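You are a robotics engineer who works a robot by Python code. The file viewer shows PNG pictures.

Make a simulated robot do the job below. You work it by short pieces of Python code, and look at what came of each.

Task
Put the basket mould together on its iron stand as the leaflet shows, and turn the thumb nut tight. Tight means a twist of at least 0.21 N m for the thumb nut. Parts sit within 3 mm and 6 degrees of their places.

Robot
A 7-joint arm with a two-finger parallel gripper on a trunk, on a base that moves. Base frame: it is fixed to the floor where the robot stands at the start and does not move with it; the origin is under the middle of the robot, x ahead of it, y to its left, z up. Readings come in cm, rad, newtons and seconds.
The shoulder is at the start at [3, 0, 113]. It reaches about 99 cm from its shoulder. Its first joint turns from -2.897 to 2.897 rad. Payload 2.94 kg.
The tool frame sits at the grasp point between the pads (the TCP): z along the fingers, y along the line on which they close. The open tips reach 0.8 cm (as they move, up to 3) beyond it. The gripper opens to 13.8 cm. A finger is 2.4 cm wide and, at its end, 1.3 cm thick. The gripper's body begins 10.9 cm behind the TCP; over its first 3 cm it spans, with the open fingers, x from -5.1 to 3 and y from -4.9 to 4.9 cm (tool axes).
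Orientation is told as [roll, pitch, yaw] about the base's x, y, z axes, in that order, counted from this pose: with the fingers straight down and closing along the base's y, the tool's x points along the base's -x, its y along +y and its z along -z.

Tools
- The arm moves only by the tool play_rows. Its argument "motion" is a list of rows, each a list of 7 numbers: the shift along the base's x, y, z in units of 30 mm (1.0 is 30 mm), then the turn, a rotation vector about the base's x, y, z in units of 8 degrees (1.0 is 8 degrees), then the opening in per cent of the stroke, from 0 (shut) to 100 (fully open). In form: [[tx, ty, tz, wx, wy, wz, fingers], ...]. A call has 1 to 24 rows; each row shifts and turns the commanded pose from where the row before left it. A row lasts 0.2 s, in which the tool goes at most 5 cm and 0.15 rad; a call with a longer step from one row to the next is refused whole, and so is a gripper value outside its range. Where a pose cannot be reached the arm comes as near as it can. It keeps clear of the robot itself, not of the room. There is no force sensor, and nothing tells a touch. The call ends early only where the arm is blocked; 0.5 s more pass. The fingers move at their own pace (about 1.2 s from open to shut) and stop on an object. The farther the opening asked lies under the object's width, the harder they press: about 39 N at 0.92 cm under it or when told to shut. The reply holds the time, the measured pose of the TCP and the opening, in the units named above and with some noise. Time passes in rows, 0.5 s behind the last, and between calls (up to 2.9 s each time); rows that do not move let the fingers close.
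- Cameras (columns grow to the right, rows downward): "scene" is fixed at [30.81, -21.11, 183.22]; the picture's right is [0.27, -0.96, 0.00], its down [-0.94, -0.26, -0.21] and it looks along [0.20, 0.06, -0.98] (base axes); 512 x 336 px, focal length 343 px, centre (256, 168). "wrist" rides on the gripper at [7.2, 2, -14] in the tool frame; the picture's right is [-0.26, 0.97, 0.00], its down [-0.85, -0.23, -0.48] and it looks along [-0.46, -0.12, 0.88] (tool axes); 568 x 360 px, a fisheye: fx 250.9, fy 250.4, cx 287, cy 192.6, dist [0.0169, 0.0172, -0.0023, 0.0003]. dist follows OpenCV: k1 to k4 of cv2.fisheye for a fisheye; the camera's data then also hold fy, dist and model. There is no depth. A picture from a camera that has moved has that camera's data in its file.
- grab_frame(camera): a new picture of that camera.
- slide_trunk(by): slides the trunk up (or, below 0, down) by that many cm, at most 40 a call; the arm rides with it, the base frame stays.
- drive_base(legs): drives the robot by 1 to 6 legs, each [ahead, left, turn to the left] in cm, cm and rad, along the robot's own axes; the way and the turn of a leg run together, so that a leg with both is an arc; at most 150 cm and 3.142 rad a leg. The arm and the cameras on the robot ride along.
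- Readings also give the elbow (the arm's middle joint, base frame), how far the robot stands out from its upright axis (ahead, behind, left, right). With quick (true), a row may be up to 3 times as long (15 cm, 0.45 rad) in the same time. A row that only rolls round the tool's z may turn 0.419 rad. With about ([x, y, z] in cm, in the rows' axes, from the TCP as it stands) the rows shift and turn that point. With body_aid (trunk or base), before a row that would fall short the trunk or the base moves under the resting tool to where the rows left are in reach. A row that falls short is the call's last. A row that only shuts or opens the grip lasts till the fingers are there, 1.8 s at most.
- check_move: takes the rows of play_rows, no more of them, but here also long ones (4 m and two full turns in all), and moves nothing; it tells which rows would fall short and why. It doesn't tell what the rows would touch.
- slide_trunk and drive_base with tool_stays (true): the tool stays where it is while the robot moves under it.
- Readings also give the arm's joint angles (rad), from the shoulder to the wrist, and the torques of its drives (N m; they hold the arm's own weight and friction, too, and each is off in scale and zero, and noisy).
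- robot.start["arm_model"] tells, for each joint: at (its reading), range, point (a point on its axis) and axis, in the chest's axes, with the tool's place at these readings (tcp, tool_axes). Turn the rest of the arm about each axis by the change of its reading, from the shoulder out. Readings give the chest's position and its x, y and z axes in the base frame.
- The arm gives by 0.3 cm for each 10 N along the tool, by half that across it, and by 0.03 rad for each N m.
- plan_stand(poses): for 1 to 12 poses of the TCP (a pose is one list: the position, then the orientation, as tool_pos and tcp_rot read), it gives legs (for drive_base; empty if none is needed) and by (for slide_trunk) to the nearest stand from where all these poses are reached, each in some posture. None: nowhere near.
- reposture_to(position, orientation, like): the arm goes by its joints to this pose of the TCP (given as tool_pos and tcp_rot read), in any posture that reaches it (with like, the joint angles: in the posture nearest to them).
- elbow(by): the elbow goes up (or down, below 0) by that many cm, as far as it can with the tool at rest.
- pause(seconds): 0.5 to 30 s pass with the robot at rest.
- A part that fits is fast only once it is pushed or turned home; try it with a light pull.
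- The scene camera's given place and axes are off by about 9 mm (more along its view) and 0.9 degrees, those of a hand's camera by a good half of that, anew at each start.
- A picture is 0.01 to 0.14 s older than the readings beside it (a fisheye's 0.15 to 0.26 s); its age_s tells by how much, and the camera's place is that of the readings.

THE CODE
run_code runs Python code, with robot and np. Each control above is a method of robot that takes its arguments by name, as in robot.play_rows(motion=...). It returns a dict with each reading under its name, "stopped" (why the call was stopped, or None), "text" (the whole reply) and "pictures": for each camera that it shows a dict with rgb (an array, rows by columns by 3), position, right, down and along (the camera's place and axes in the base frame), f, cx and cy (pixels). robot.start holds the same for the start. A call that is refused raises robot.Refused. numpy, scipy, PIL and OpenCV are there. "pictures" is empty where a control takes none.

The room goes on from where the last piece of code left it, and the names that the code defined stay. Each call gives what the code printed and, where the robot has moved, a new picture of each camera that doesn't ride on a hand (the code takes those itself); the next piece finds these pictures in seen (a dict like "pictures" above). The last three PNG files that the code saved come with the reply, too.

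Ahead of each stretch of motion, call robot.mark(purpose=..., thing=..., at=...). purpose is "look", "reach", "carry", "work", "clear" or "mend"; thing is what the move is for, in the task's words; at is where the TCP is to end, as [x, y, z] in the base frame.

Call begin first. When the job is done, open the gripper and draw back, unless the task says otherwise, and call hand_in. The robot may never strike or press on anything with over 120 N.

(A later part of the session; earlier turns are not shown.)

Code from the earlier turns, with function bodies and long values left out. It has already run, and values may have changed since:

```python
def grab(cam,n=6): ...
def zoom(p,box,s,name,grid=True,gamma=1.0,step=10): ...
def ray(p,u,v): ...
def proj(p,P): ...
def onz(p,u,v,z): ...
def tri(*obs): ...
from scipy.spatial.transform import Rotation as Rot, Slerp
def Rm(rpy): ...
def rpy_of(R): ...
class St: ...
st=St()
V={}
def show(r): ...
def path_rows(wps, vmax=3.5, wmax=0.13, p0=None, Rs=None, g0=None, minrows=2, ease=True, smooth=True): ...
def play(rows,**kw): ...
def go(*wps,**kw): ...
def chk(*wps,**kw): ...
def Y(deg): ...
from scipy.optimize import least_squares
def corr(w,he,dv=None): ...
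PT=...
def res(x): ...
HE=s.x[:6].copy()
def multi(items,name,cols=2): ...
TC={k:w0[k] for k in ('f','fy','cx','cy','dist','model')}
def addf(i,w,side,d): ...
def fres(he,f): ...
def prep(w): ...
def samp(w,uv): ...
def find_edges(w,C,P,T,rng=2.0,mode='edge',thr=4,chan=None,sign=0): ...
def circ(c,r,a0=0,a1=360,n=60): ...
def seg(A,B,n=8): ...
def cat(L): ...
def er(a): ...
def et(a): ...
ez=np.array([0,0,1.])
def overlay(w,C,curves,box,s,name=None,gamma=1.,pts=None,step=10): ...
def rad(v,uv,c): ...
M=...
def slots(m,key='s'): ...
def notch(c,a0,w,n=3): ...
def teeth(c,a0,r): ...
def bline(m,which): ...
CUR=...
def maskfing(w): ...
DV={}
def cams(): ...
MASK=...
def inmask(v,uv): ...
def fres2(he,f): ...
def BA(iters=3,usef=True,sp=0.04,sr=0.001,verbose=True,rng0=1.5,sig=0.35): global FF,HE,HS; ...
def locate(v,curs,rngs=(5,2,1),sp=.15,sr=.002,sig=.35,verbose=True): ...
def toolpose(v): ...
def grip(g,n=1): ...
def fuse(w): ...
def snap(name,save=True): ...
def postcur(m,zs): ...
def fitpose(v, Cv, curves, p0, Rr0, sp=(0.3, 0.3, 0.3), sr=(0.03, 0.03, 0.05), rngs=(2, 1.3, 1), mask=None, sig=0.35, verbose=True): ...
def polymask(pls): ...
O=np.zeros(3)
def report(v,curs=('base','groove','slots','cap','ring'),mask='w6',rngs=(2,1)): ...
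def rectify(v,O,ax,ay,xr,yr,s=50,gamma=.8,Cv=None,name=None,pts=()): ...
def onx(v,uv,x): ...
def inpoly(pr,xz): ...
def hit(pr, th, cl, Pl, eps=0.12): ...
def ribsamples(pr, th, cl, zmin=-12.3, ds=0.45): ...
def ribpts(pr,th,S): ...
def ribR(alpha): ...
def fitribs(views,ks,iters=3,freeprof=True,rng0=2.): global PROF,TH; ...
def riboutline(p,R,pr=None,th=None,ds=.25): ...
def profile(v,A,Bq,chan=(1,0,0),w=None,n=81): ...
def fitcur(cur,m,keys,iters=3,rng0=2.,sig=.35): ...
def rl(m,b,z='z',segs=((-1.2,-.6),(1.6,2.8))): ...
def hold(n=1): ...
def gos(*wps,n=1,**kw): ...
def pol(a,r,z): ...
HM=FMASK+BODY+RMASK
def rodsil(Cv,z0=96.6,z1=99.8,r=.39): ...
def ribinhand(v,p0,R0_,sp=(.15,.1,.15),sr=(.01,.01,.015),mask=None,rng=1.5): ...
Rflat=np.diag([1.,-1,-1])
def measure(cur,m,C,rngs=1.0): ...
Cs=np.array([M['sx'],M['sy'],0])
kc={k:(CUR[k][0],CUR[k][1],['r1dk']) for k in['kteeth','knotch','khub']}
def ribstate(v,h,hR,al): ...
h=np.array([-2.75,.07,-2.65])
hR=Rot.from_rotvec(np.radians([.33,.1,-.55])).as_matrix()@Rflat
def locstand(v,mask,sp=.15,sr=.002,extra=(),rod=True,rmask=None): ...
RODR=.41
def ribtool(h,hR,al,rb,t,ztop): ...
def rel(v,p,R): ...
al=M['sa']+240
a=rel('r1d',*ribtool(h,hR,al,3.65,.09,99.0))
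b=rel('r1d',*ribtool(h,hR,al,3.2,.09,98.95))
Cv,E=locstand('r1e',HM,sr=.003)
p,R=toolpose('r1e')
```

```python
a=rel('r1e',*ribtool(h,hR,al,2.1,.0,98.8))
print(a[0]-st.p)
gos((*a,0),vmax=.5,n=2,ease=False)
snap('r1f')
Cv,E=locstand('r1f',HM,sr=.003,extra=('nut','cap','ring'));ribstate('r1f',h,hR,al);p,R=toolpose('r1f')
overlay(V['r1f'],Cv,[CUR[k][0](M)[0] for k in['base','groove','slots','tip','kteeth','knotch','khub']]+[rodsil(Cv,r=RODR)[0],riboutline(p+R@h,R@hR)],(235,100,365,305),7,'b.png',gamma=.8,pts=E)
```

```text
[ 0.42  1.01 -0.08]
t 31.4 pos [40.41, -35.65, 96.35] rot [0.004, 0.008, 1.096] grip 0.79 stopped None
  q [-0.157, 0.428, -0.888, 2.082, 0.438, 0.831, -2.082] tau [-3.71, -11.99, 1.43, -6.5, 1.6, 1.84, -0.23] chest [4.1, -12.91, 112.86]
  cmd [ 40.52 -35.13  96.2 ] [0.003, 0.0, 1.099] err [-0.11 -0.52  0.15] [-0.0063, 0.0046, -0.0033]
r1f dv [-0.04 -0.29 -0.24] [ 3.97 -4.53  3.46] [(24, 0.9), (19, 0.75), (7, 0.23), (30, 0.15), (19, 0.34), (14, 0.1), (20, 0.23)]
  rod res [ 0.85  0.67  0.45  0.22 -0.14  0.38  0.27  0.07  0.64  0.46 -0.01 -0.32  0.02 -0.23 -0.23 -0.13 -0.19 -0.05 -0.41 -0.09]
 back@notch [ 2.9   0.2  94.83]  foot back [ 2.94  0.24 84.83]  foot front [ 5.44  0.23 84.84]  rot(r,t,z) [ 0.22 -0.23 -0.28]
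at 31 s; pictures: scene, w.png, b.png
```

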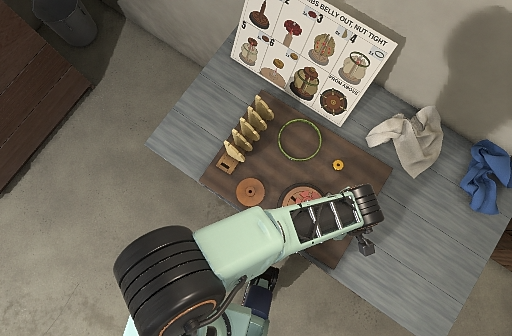

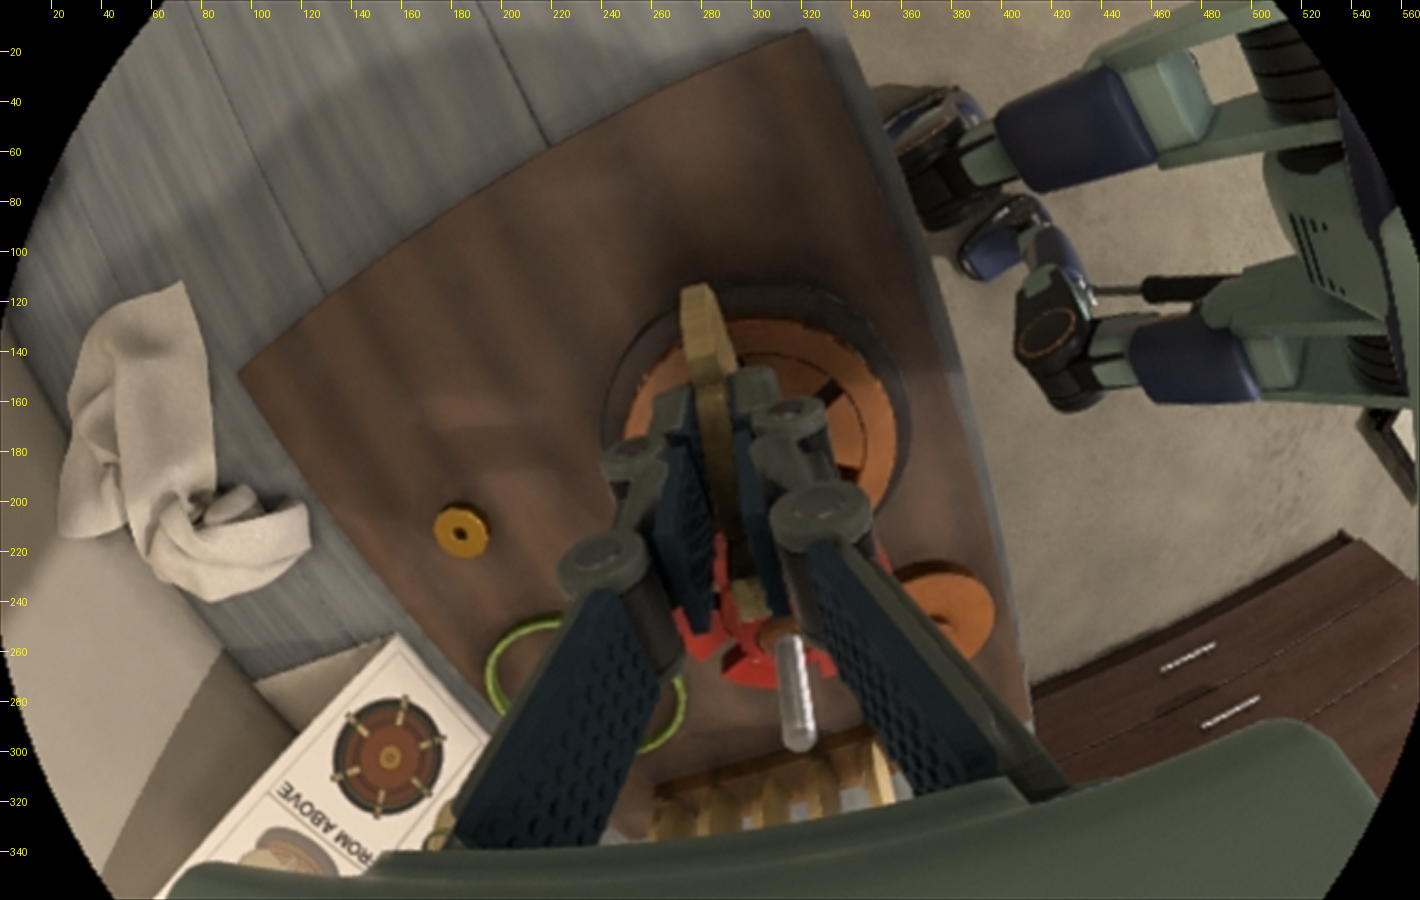

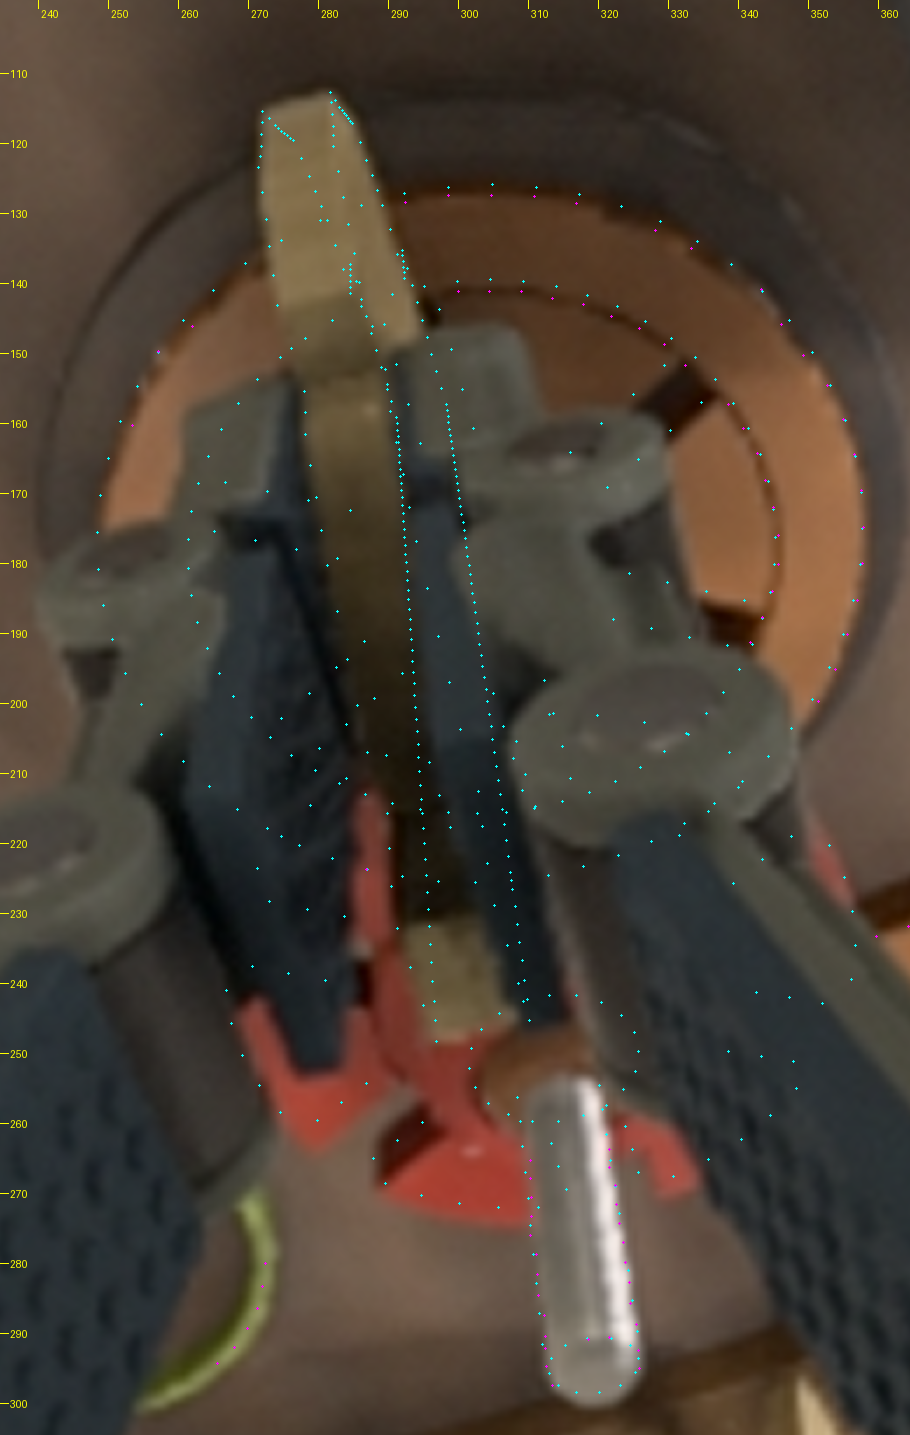

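```python
def standcurves(Cv):
    O=np.zeros(3);c=np.array([M['sx'],M['sy'],M['sz']])
    rs_=rodsil(Cv,97.6,99.8,RODR)
    return [(circ(O,M['sr']),CUR['base'][1]),(circ(O,M['sr1']),CUR['groove'][1]),((CUR['tip'][0](M)[0]-c,CUR['tip'][0](M)[1]),CUR['tip'][1]),((rs_[0]-c,rs_[1]),dict(thr=3,rng=1.5)),
       ((slots(M)[0]-c,slots(M)[1]),CUR['slots'][1])]
def analyse(v,mask=None,kmask=None,refs=('nut','cap','ring')):
    mask=mask or HM
    MASK[v]=mask;DV.pop(v,None)
    Cv=locate(v,refs,rngs=(2,1),sp=.07,sr=.0012)
    c=np.array([M['sx'],M['sy'],M['sz']])
    sp_,sR,E=fitpose(v,Cv,standcurves(Cv),c,np.eye(3),sp=(.3,.3,.1),sr=(.01,.01,.02),rngs=(2.5,1.5,1),mask=polymask(mask))
    F=ribR(al);print(' stand shift r,t,z',F.T@(sp_-c),'rot',np.degrees(F.T@Rot.from_matrix(sR).as_rotvec()))
    k0=sp_+sR@[0,0,M['kz']+.08-M['sz']];kR0=sR@Rot.from_euler('z',M['sa'],degrees=True).as_matrix()
    tp=proj(Cv,sp_+sR@[0,0,M['tz']-M['sz']]);bt=proj(Cv,sp_+sR@[0,0,96.1-M['sz']])
    km=polymask(mask+[[tuple(bt+[-7,-4]),tuple(bt+[7,-4]),tuple(tp+[8,4]),tuple(tp+[-8,4])]])
    kp,kR,E2=fitpose(v,Cv,collar2,k0,kR0,sp=(.07,.07,.07),sr=(.005,.005,.06),rngs=(2.2,1.5,1),mask=km)
    print(' collar rel stand r,t,z',F.T@(kp-k0),'rot',np.degrees(Rot.from_matrix(kR@kR0.T).as_rotvec()))
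    p,R=toolpose(v);f=lambda q:F.T@sR.T@(p+R@(h+hR@np.array(q))-sp_)
    print(' rib rel stand: back@notch',f([0,0,-4]),'foot back',f([0,0,-14]),'front',f([2.5,0,-14]))
    return overlay(V[v],Cv,[c_[0][0]@sR.T+sp_ for c_ in standcurves(Cv)]+[c_[0][0]@kR.T+kp for c_ in collar2],(240,110,365,310),6,None,gamma=.7,pts=np.r_[E,E2])
collar2=[(teeth(O,0,3.45),dict(chan=[1,-.7,-.3],thr=3)),(notch(O,0,M['rw'],4),dict(chan=[1,0,0],thr=3)),(circ([0,0,1.18],1.42,n=24),dict(chan=[1,0,0],thr=3,rng=1))]
ims=[analyse(v) for v in['r1d','r1e','r1f']]
multi(ims[1:],'a.png')
multi([zoom(V[v],(262,195,362,290),8,None,gamma=.7) for v in['r1e','r1f']],'b.png')
```

```text
r1d dv [ 0.01 -0.05 -0.02] [-0.    0.46 -0.86] n 60 med px 0.12928227886888544
fit dx [-0.   -0.02  0.02] [-0.   -0.02 -0.11] sd [0.01 0.02 0.05] [0.16 0.14 0.5 ] n 74 med 0.17
 stand shift r,t,z [0.02 0.01 0.02] rot [ 0.02  0.   -0.11]
fit dx [ 0.   -0.04 -0.02] [ 0.11 -0.02  1.14] sd [0.03 0.04 0.05] [0.26 0.26 0.39] n 20 med 0.1
 collar rel stand r,t,z [ 0.03  0.02 -0.02] rot [ 0.11 -0.02  1.14]
 rib rel stand: back@notch [ 3.87  0.04 10.74] foot back [3.87 0.04 0.74] front [6.37 0.07 0.74]
r1e dv [-0.05 -0.04 -0.04] [-0.59  0.45  0.77] n 60 med px 0.14021098561142165
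fit dx [ 0.   -0.01 -0.01] [-0.22  0.35 -0.11] sd [0.01 0.02 0.05] [0.15 0.13 0.36] n 80 med 0.18
 stand shift r,t,z [ 0.    0.01 -0.01] rot [-0.22 -0.35 -0.11]
fit dx [-0.04  0.03 -0.01] [ 0.02 -0.   -0.41] sd [0.03 0.04 0.05] [0.27 0.28 0.51] n 20 med 0.09
 collar rel stand r,t,z [-0.01 -0.05 -0.01] rot [ 0.02 -0.   -0.41]
 rib rel stand: back@notch [ 3.26  0.07 10.59] foot back [3.21 0.11 0.59] front [5.71 0.12 0.58]
r1f dv [ 0.05 -0.06 -0.08] [-1.09 -0.26  0.11] n 63 med px 0.1487339713210924
fit dx [ 0.1   0.28 -0.01] [-0.26  0.35  0.04] sd [0.01 0.02 0.04] [0.14 0.12 0.28] n 87 med 0.19
 stand shift r,t,z [-0.3  -0.03 -0.01] rot [-0.2  -0.39  0.04]
fit dx [-0.03  0.07  0.01] [0.12 0.02 1.87] sd [0.02 0.04 0.04] [0.27 0.26 0.55] n 24 med 0.19
 collar rel stand r,t,z [-0.05 -0.06  0.01] rot [0.12 0.02 1.87]
 rib rel stand: back@notch [ 3.13  0.17 10.59] foot back [3.17 0.23 0.59] front [5.67 0.21 0.6 ]
at 31 s; pictures: a.png, b.png
```

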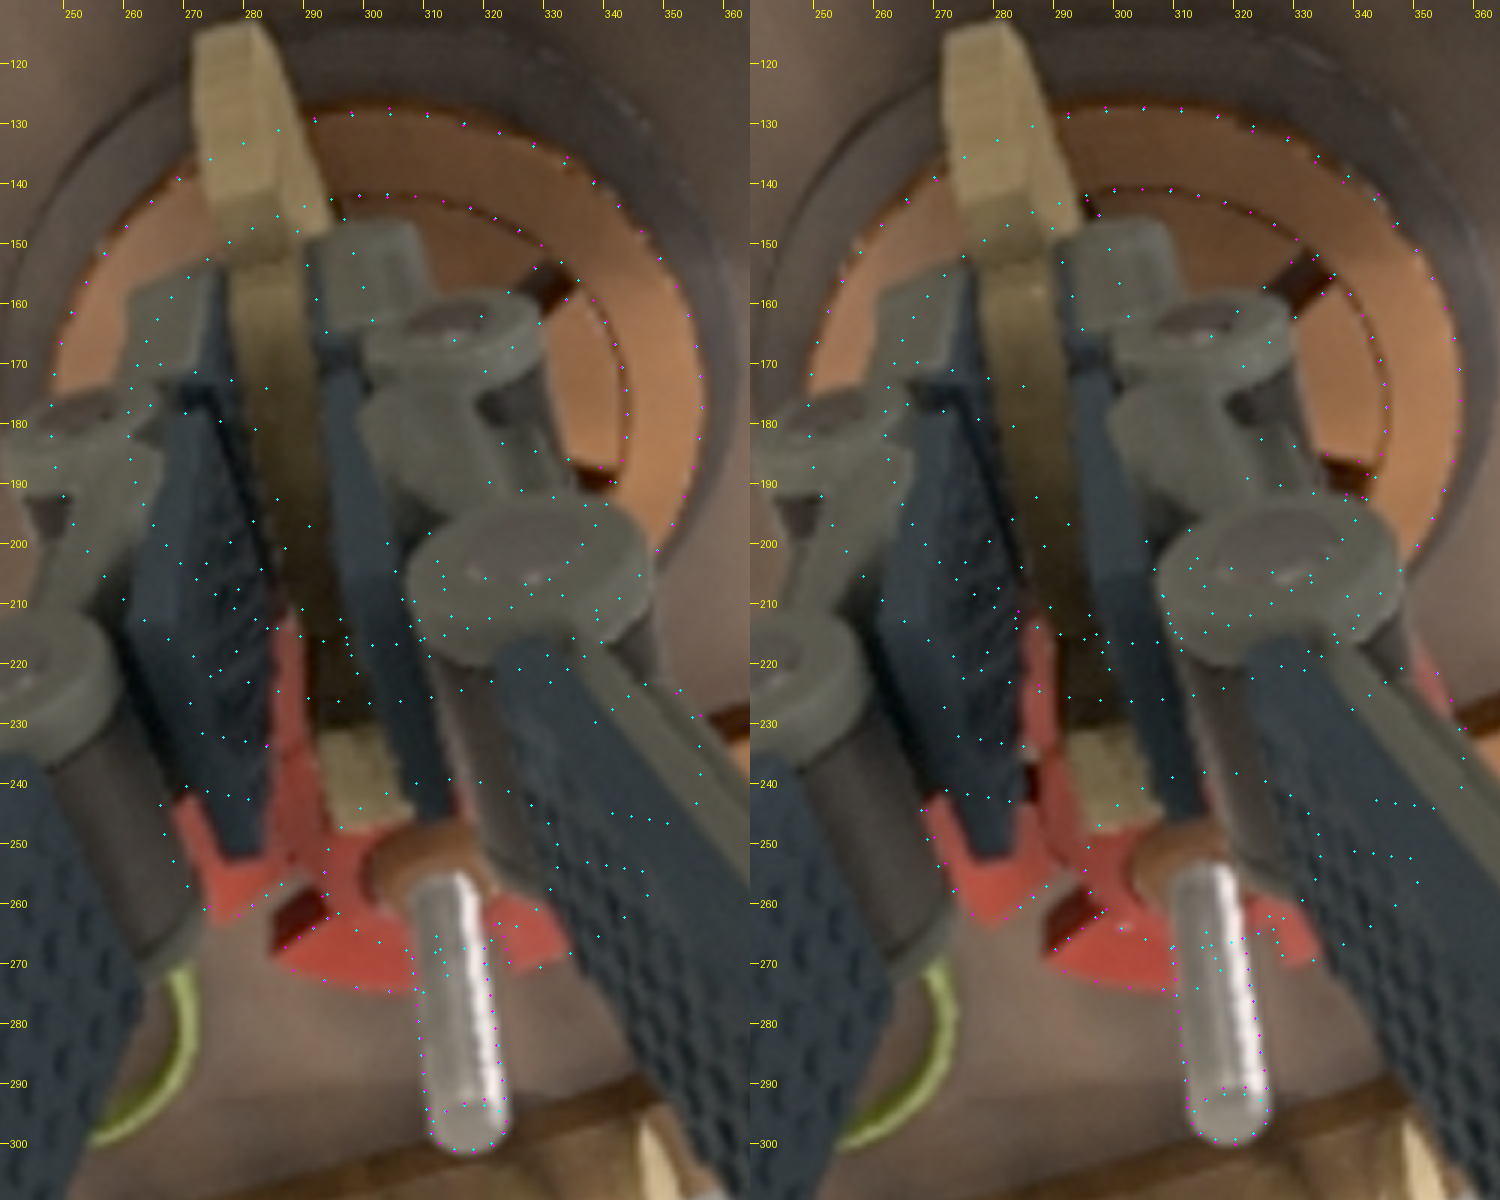

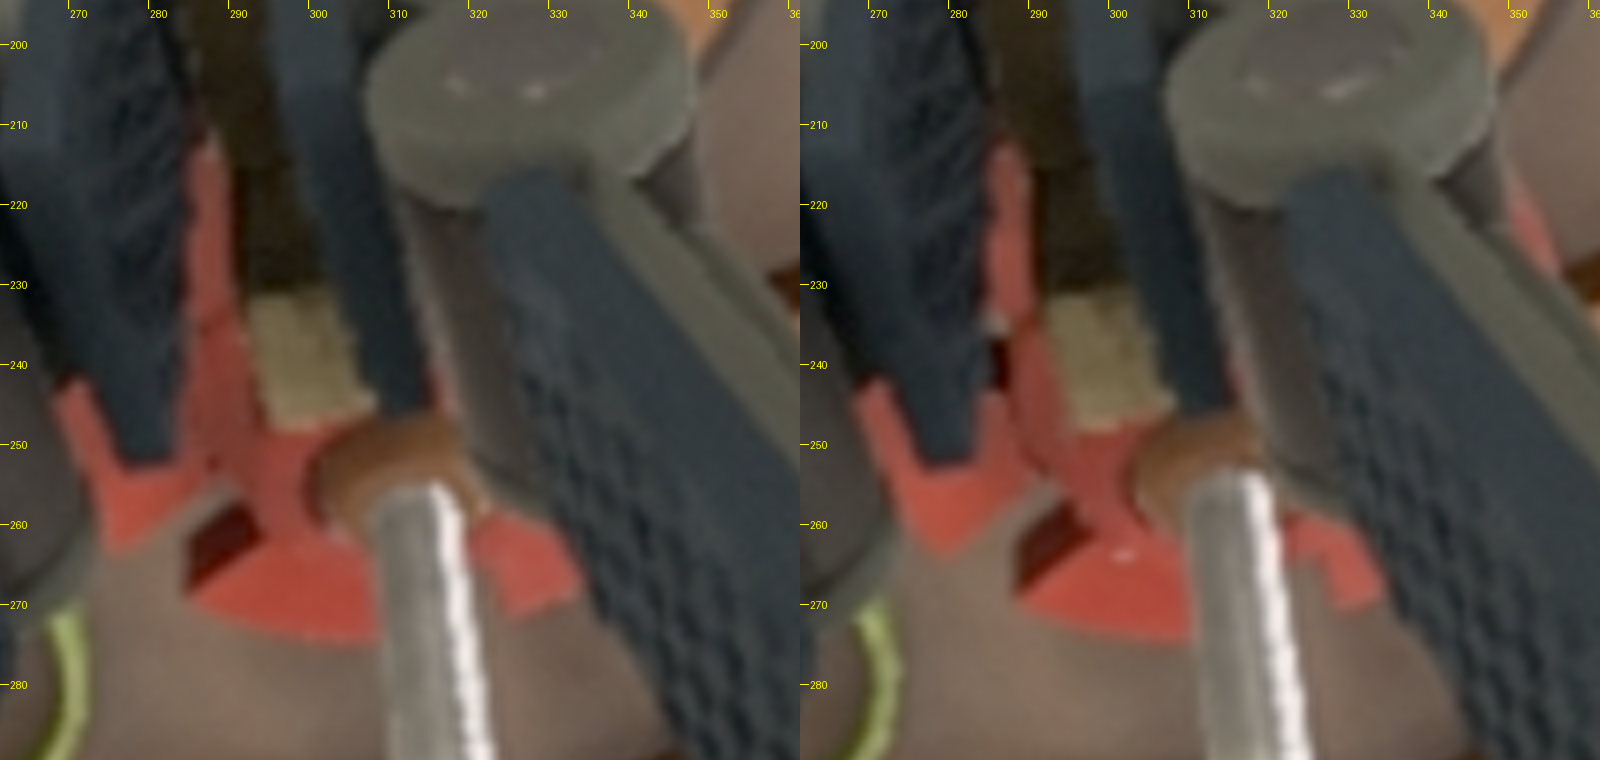

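```python
AM=robot.start['arm_model']
def fk(q,chest=(4.15,-12.85,113.)):
    T=np.eye(4);ax=[];pt=[]
    for i in range(7):
        a=np.array(AM['axis'][i]);a/=np.linalg.norm(a);p=np.array(AM['point'][i])
        ax.append(T[:3,:3]@a);pt.append(T[:3,:3]@p+T[:3,3])
        R=Rot.from_rotvec(a*(q[i]-AM['at'][i])).as_matrix();A=np.eye(4);A[:3,:3]=R;A[:3,3]=p-R@p;T=T@A
    return T[:3,:3]@np.array(AM['tcp'])+T[:3,3]+chest,T[:3,:3]@np.array(AM['tool_axes']).T,np.array(ax),np.array(pt)+chest
def force(q,dtau,at=None,w=(.4,.5,.4,.5,.07,.08,.03)):
    p,R,ax,pt=fk(q);P=p if at is None else at
    J=np.cross(ax,(P-pt)/100);w=np.array(w)
    F=np.linalg.lstsq(J/w[:,None],np.array(dtau)/w,rcond=None)[0]
    return F,np.array(dtau)-J@F   # force that the hand exerts
for v in ['w2','w3','w4','w6','w7','r1a','r1b','r1d','r1e','r1f']:
    p,R,_,_=fk(V[v]['q']);pv,Rv=toolpose(v);print(v,pv-p,np.round(Rot.from_matrix(Rv@R.T).as_rotvec()*1000,1))
dt=np.array([-3.71,-11.99,1.43,-6.5,1.6,1.84,-0.23])-np.array([0.07,-11.15,-2.55,-7.55,0.03,0.03,-0.15])
for t in(-.4,.5):
    F,res_=force(V['r1f']['q'],dt,at=Cs+3.0*er(al)+t*et(al)+94.5*ez);print(ribR(al).T@F,res_)
```

```text
w2 [0.04 0.21 0.  ] [-1.4  1.1  4.9]
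w3 [0.08 0.27 0.03] [-1.2 -2.1  3.5]
w4 [0.05 0.06 0.12] [-3.3 -0.5  0.8]
w6 [0.05 0.11 0.04] [-1.1  1.8  3.6]
w7 [-0.04  0.19  0.01] [ 0.9 -0.3  3.6]
r1a [-0.06  0.21  0.09] [-0.4 -0.3  3.3]
r1b [-0.1   0.26 -0.  ] [ 0.7 -0.5  2.1]
r1d [-0.05  0.07 -0.05] [0.3 0.3 2.5]
r1e [ 0.05  0.21 -0.03] [-1.1 -0.2  5.2]
r1f [ 0.01 -0.03 -0.07] [-0.2 -0.3  3.9]
[-9.38 -1.83  0.36] [-0.14 -0.01  0.04 -0.05  0.03 -0.04 -0.09]
[-9.59 -1.57  0.28] [ 0.03  0.03 -0.13  0.08  0.01 -0.   -0.01]
at 31 s; pictures: none, as the robot has not moved
```

```python
robot.mark(purpose='mend',thing='rib 1',at=(st.p+.95*er(al)).round(1).tolist())
gos((st.p+0.95*er(al),None,0),vmax=.5,n=2,ease=False)
snap('r1g')
M0=dict(M)
M['sx']+=.10;M['sy']+=.28;Cs=np.array([M['sx'],M['sy'],0])
im=analyse('r1g');im.save('a.png')
zoom(V['r1g'],(262,195,362,290),10,'b.png',gamma=.7)
```

```text
t 32.3 pos [40.22, -36.03, 96.23] rot [0.006, -0.002, 1.103] grip 0.79 stopped None
  q [-0.126, 0.431, -0.876, 2.079, 0.449, 0.836, -2.114] tau [-0.59, -11.26, -2.95, -7.37, -0.12, -0.04, -0.09] chest [4.18, -12.93, 112.97]
  cmd [ 40.1  -35.98  96.2 ] [0.003, 0.0, 1.099] err [ 0.12 -0.05  0.03] [0.0035, 0.0018, 0.0037]
r1g dv [ 0.04  0.08 -0.05] [0.66 0.16 0.13] n 60 med px 0.1386631113568352
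fit dx [0.04 0.08 0.02] [-0.05  0.08  0.18] sd [0.01 0.02 0.05] [0.15 0.13 0.35] n 77 med 0.15
 stand shift r,t,z [-0.09  0.    0.02] rot [-0.05 -0.08  0.18]
fit dx [-0.02 -0.    0.01] [ 0.02 -0.02  1.43] sd [0.03 0.04 0.05] [0.27 0.26 0.39] n 19 med 0.08
 collar rel stand r,t,z [ 0.01 -0.01  0.01] rot [ 0.02 -0.02  1.43]
 rib rel stand: back@notch [ 3.47  0.05 10.45] foot back [3.46 0.06 0.45] front [5.96 0.05 0.45]
at 32 s; pictures: scene, w.png, a.png, b.png
```

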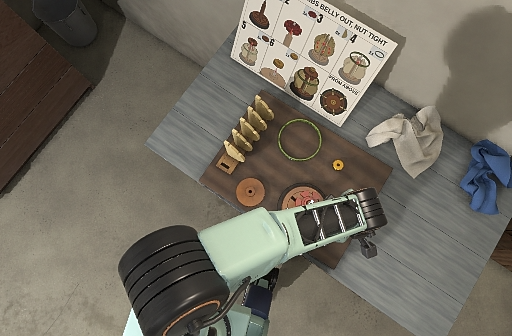

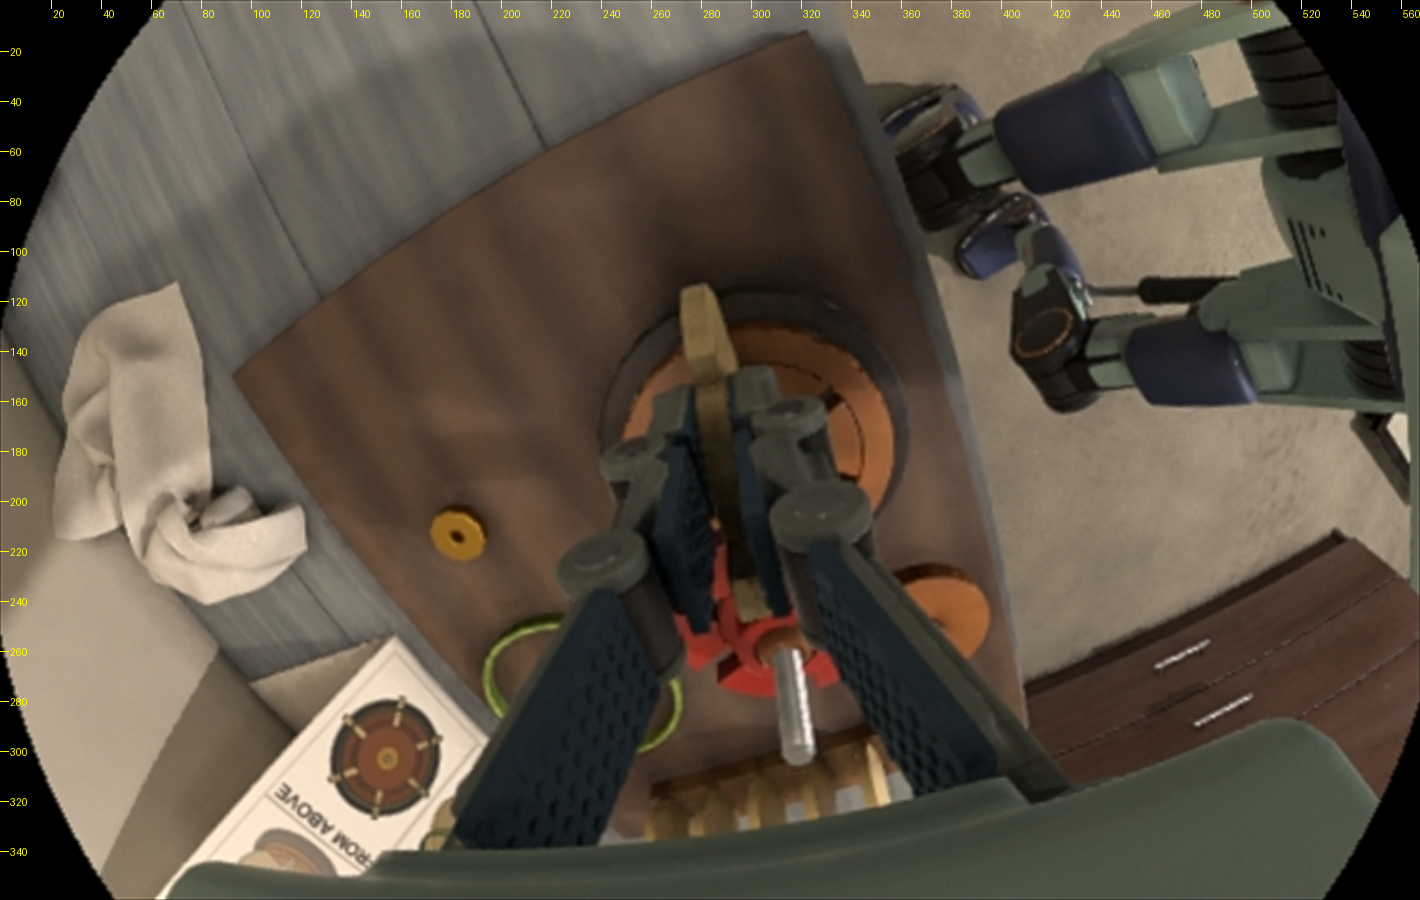

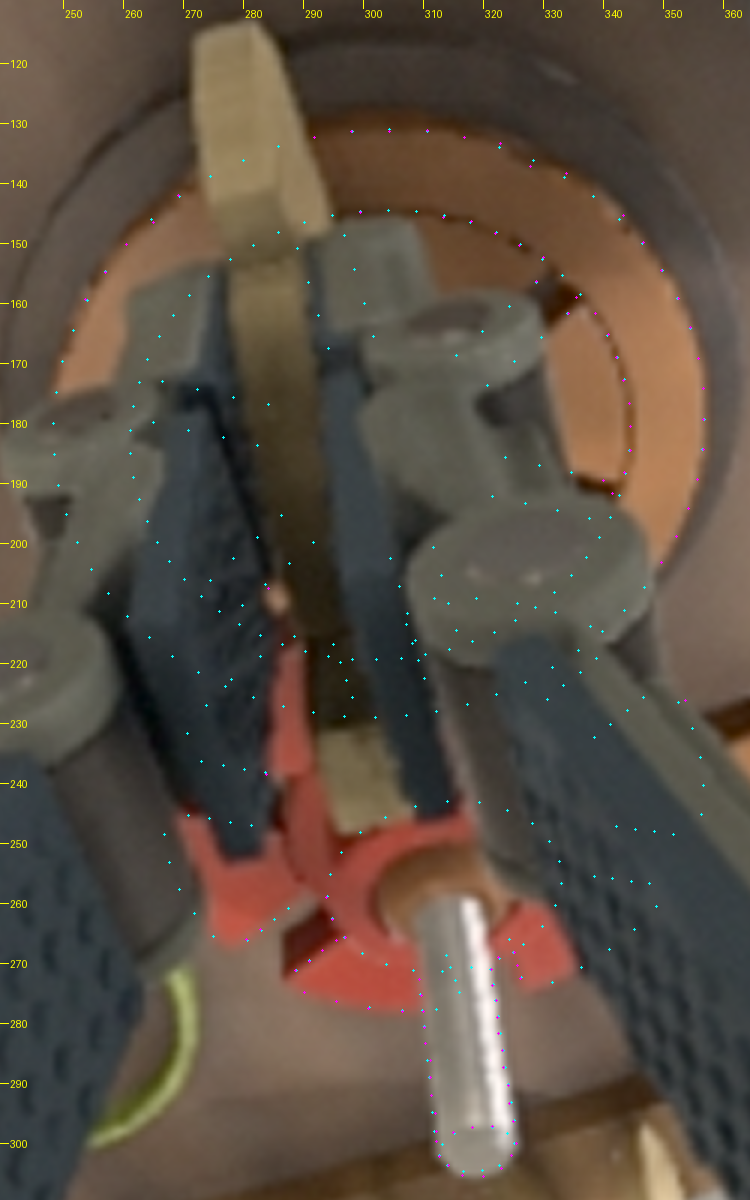

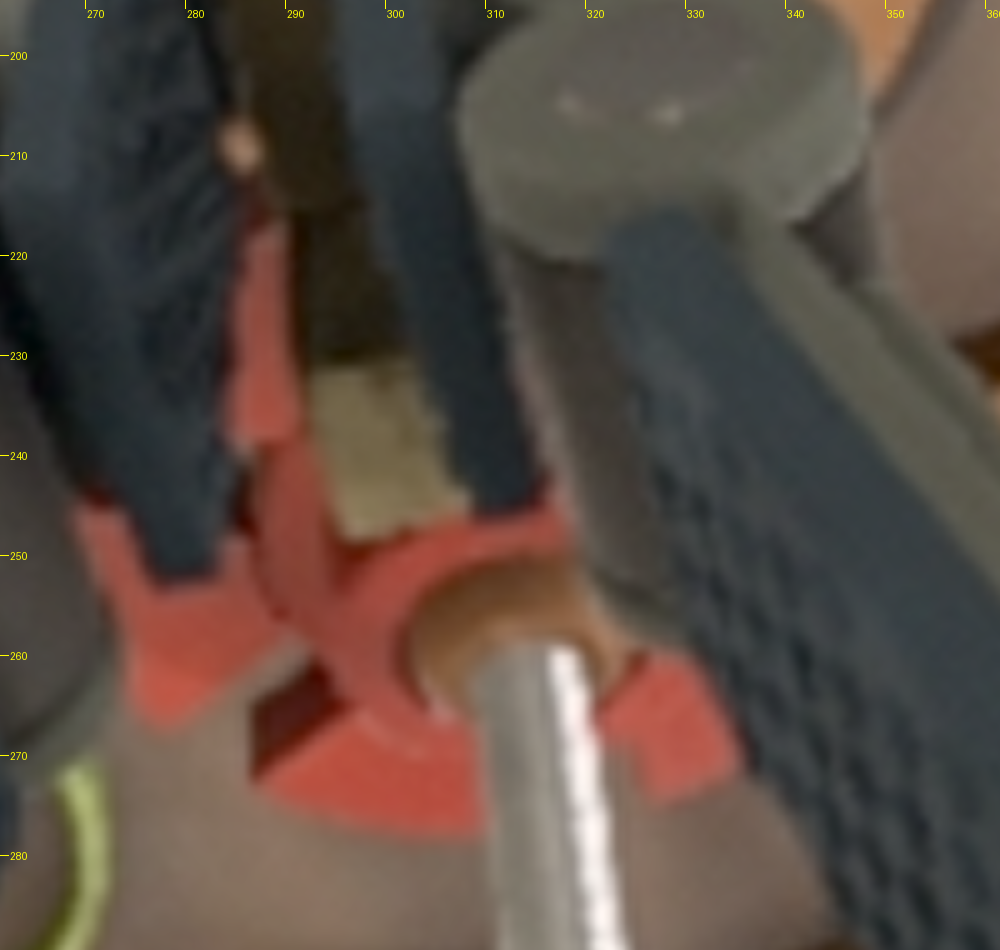

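```python
M['sx']+=.04;M['sy']+=.08;Cs=np.array([M['sx'],M['sy'],0])
TAU0=np.array(st.last['joint torques'])
def rforce(at=None):
    F,_=force(st.last['joint angles'],np.array(st.last['joint torques'])-TAU0,at=at);print('  force r,t,z',ribR(al).T@F)
robot.mark(purpose='work',thing='rib 1',at=pol(al,4.85,94.5).round(1).tolist())
p0=st.p.copy()
gos((p0-.08*et(al)-.05*er(al),None,0),(p0-.08*et(al)-.65*er(al),None,0),vmax=.2,n=2,ease=False)
rforce(pol(al,3,94.5))
snap('r1h')
im=analyse('r1h');im.save('a.png')
```

```text
t 33.6 pos [40.22, -35.5, 96.2] rot [0.005, 0.007, 1.101] grip 0.79 stopped None
  q [-0.15, 0.421, -0.883, 2.089, 0.433, 0.831, -2.087] tau [-2.02, -11.9, -0.68, -8.16, 1.08, 0.69, -0.12] chest [4.16, -12.98, 112.97]
  cmd [ 40.32 -35.36  96.2 ] [0.003, 0.0, 1.099] err [-0.1  -0.14 -0.  ] [-0.005, 0.005, 0.0017]
  force r,t,z [-5.7   0.58  1.35]
r1h dv [0.02 0.03 0.05] [0.71 0.08 0.18] n 58 med px 0.1647394977109328
fit dx [-0.    0.02 -0.02] [-0.31  0.4   0.11] sd [0.01 0.02 0.05] [0.17 0.14 0.37] n 80 med 0.17
 stand shift r,t,z [-0.02 -0.01 -0.02] rot [-0.22 -0.45  0.11]
fit dx [0.02 0.01 0.  ] [-0.05 -0.01  0.17] sd [0.03 0.04 0.05] [0.27 0.27 0.44] n 19 med 0.12
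 collar rel stand r,t,z [-0.01  0.01  0.  ] rot [-0.05 -0.01  0.17]
 rib rel stand: back@notch [ 3.16 -0.19 10.59] foot back [ 3.15 -0.16  0.59] front [ 5.65 -0.17  0.59]
at 34 s; pictures: scene, w.png, a.png
```

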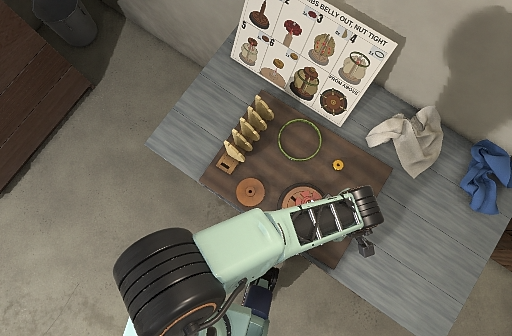

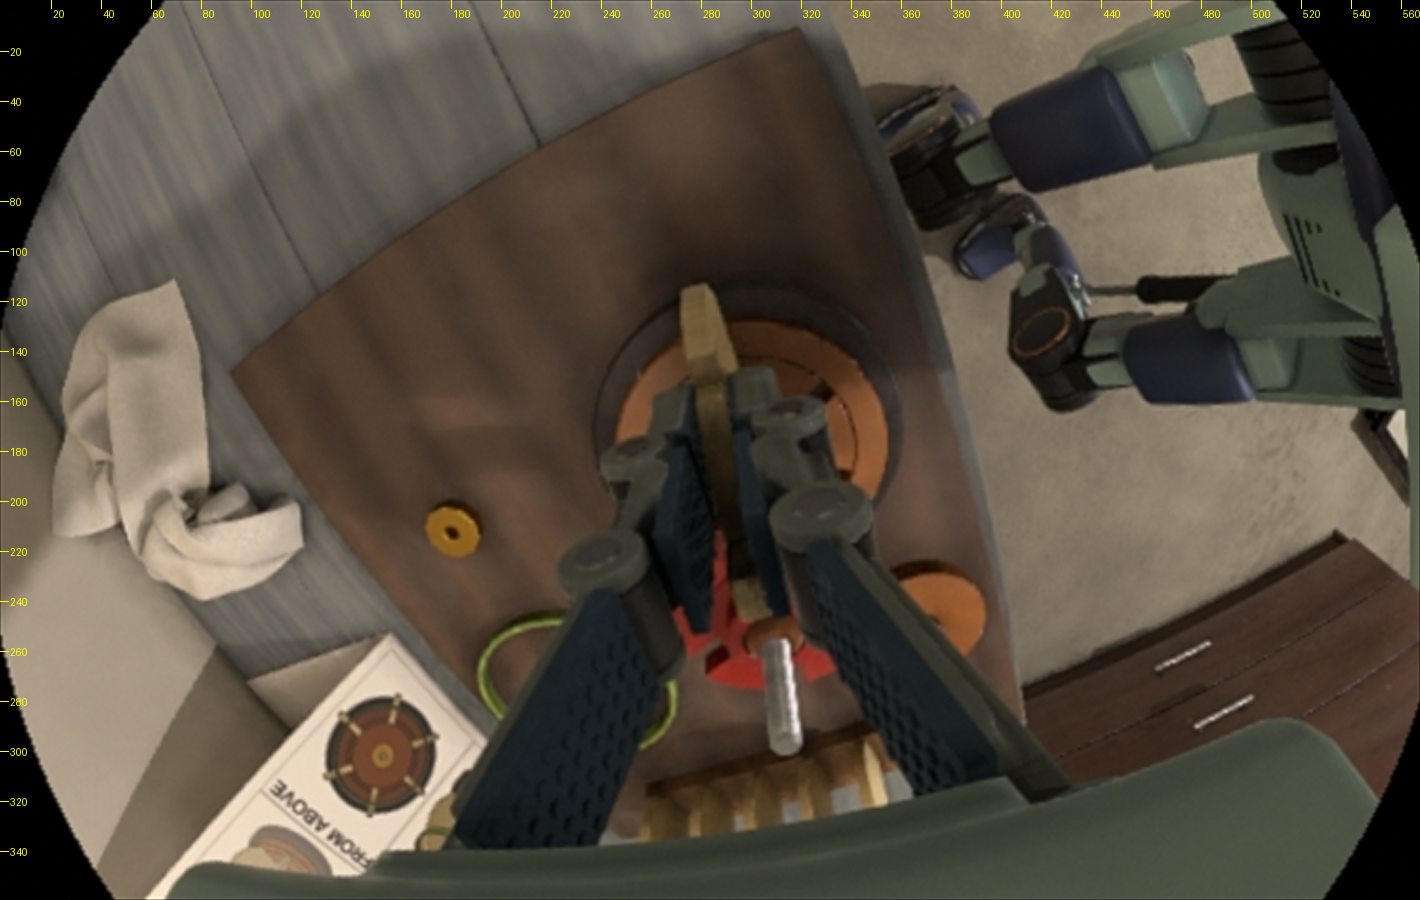

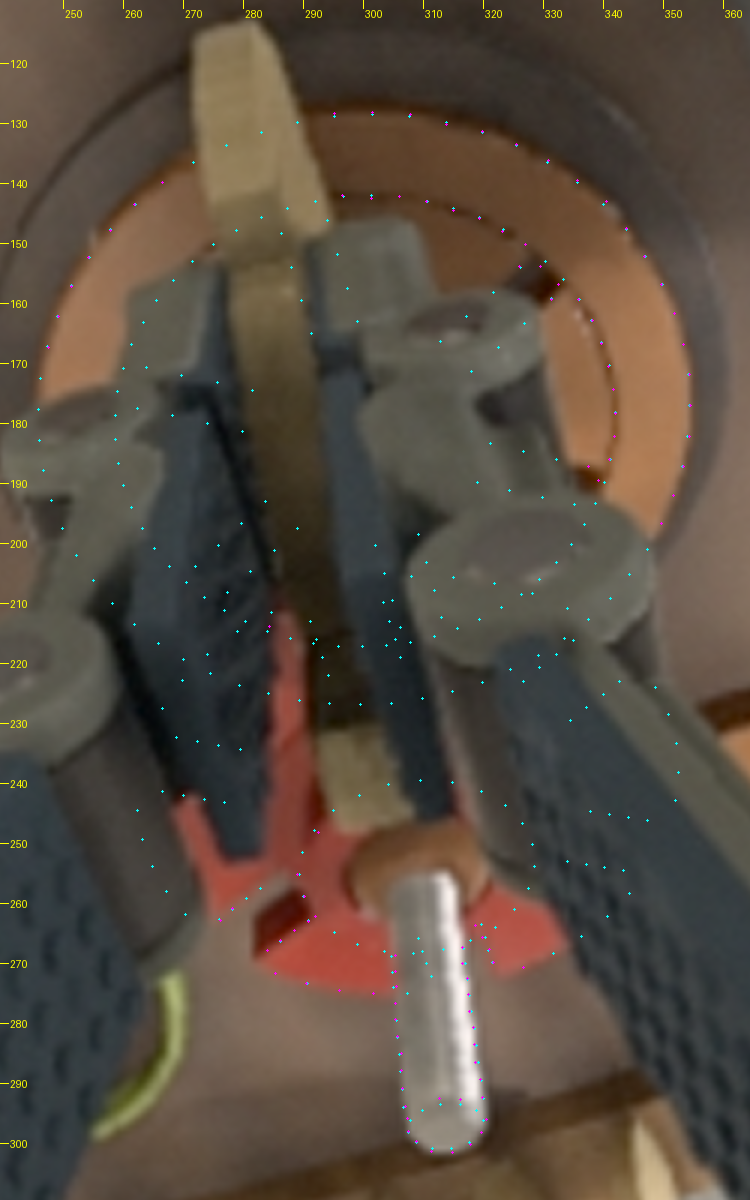

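```python
robot.mark(purpose='mend',thing='rib 1',at=(st.p+.6*er(al)).round(1).tolist())
p0=st.p.copy()
gos((p0+.5*er(al),None,0),(p0+.55*er(al)+.07*et(al),None,0),vmax=.3,n=2,ease=False)
rforce(pol(al,3,94.5))
snap('r1i')
im=analyse('r1i');im.save('a.png')
multi([zoom(V[v],(275,228,340,285),12,None,gamma=.7,step=5) for v in['r1g','r1i','r1f','r1h']],'b.png')
```

```text
t 34.5 pos [40.28, -35.78, 96.24] rot [0.006, -0.001, 1.101] grip 0.79 stopped None
  q [-0.131, 0.424, -0.876, 2.08, 0.44, 0.836, -2.105] tau [-0.5, -11.36, -2.92, -7.29, -0.11, -0.05, -0.09] chest [4.18, -12.92, 112.97]
  cmd [ 40.14 -35.89  96.2 ] [0.003, 0.0, 1.099] err [0.14 0.11 0.04] [0.0026, 0.0023, 0.0017]
  force r,t,z [-0.    0.03  0.02]
r1i dv [-0.02 -0.05 -0.  ] [-0.39  0.02 -0.03] n 61 med px 0.14888598098893027
fit dx [ 0.03  0.05 -0.02] [-0.18  0.25  0.14] sd [0.01 0.02 0.05] [0.15 0.14 0.37] n 76 med 0.13
 stand shift r,t,z [-0.06  0.01 -0.02] rot [-0.15 -0.27  0.14]
fit dx [-0.    0.   -0.01] [0.03 0.01 1.33] sd [0.03 0.04 0.05] [0.28 0.26 0.43] n 19 med 0.08
 collar rel stand r,t,z [ 0.   -0.   -0.01] rot [0.03 0.01 1.33]
 rib rel stand: back@notch [ 3.46 -0.01 10.64] foot back [3.42 0.01 0.64] front [ 5.92 -0.01  0.63]
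at 35 s; pictures: scene, w.png, a.png, b.png
```

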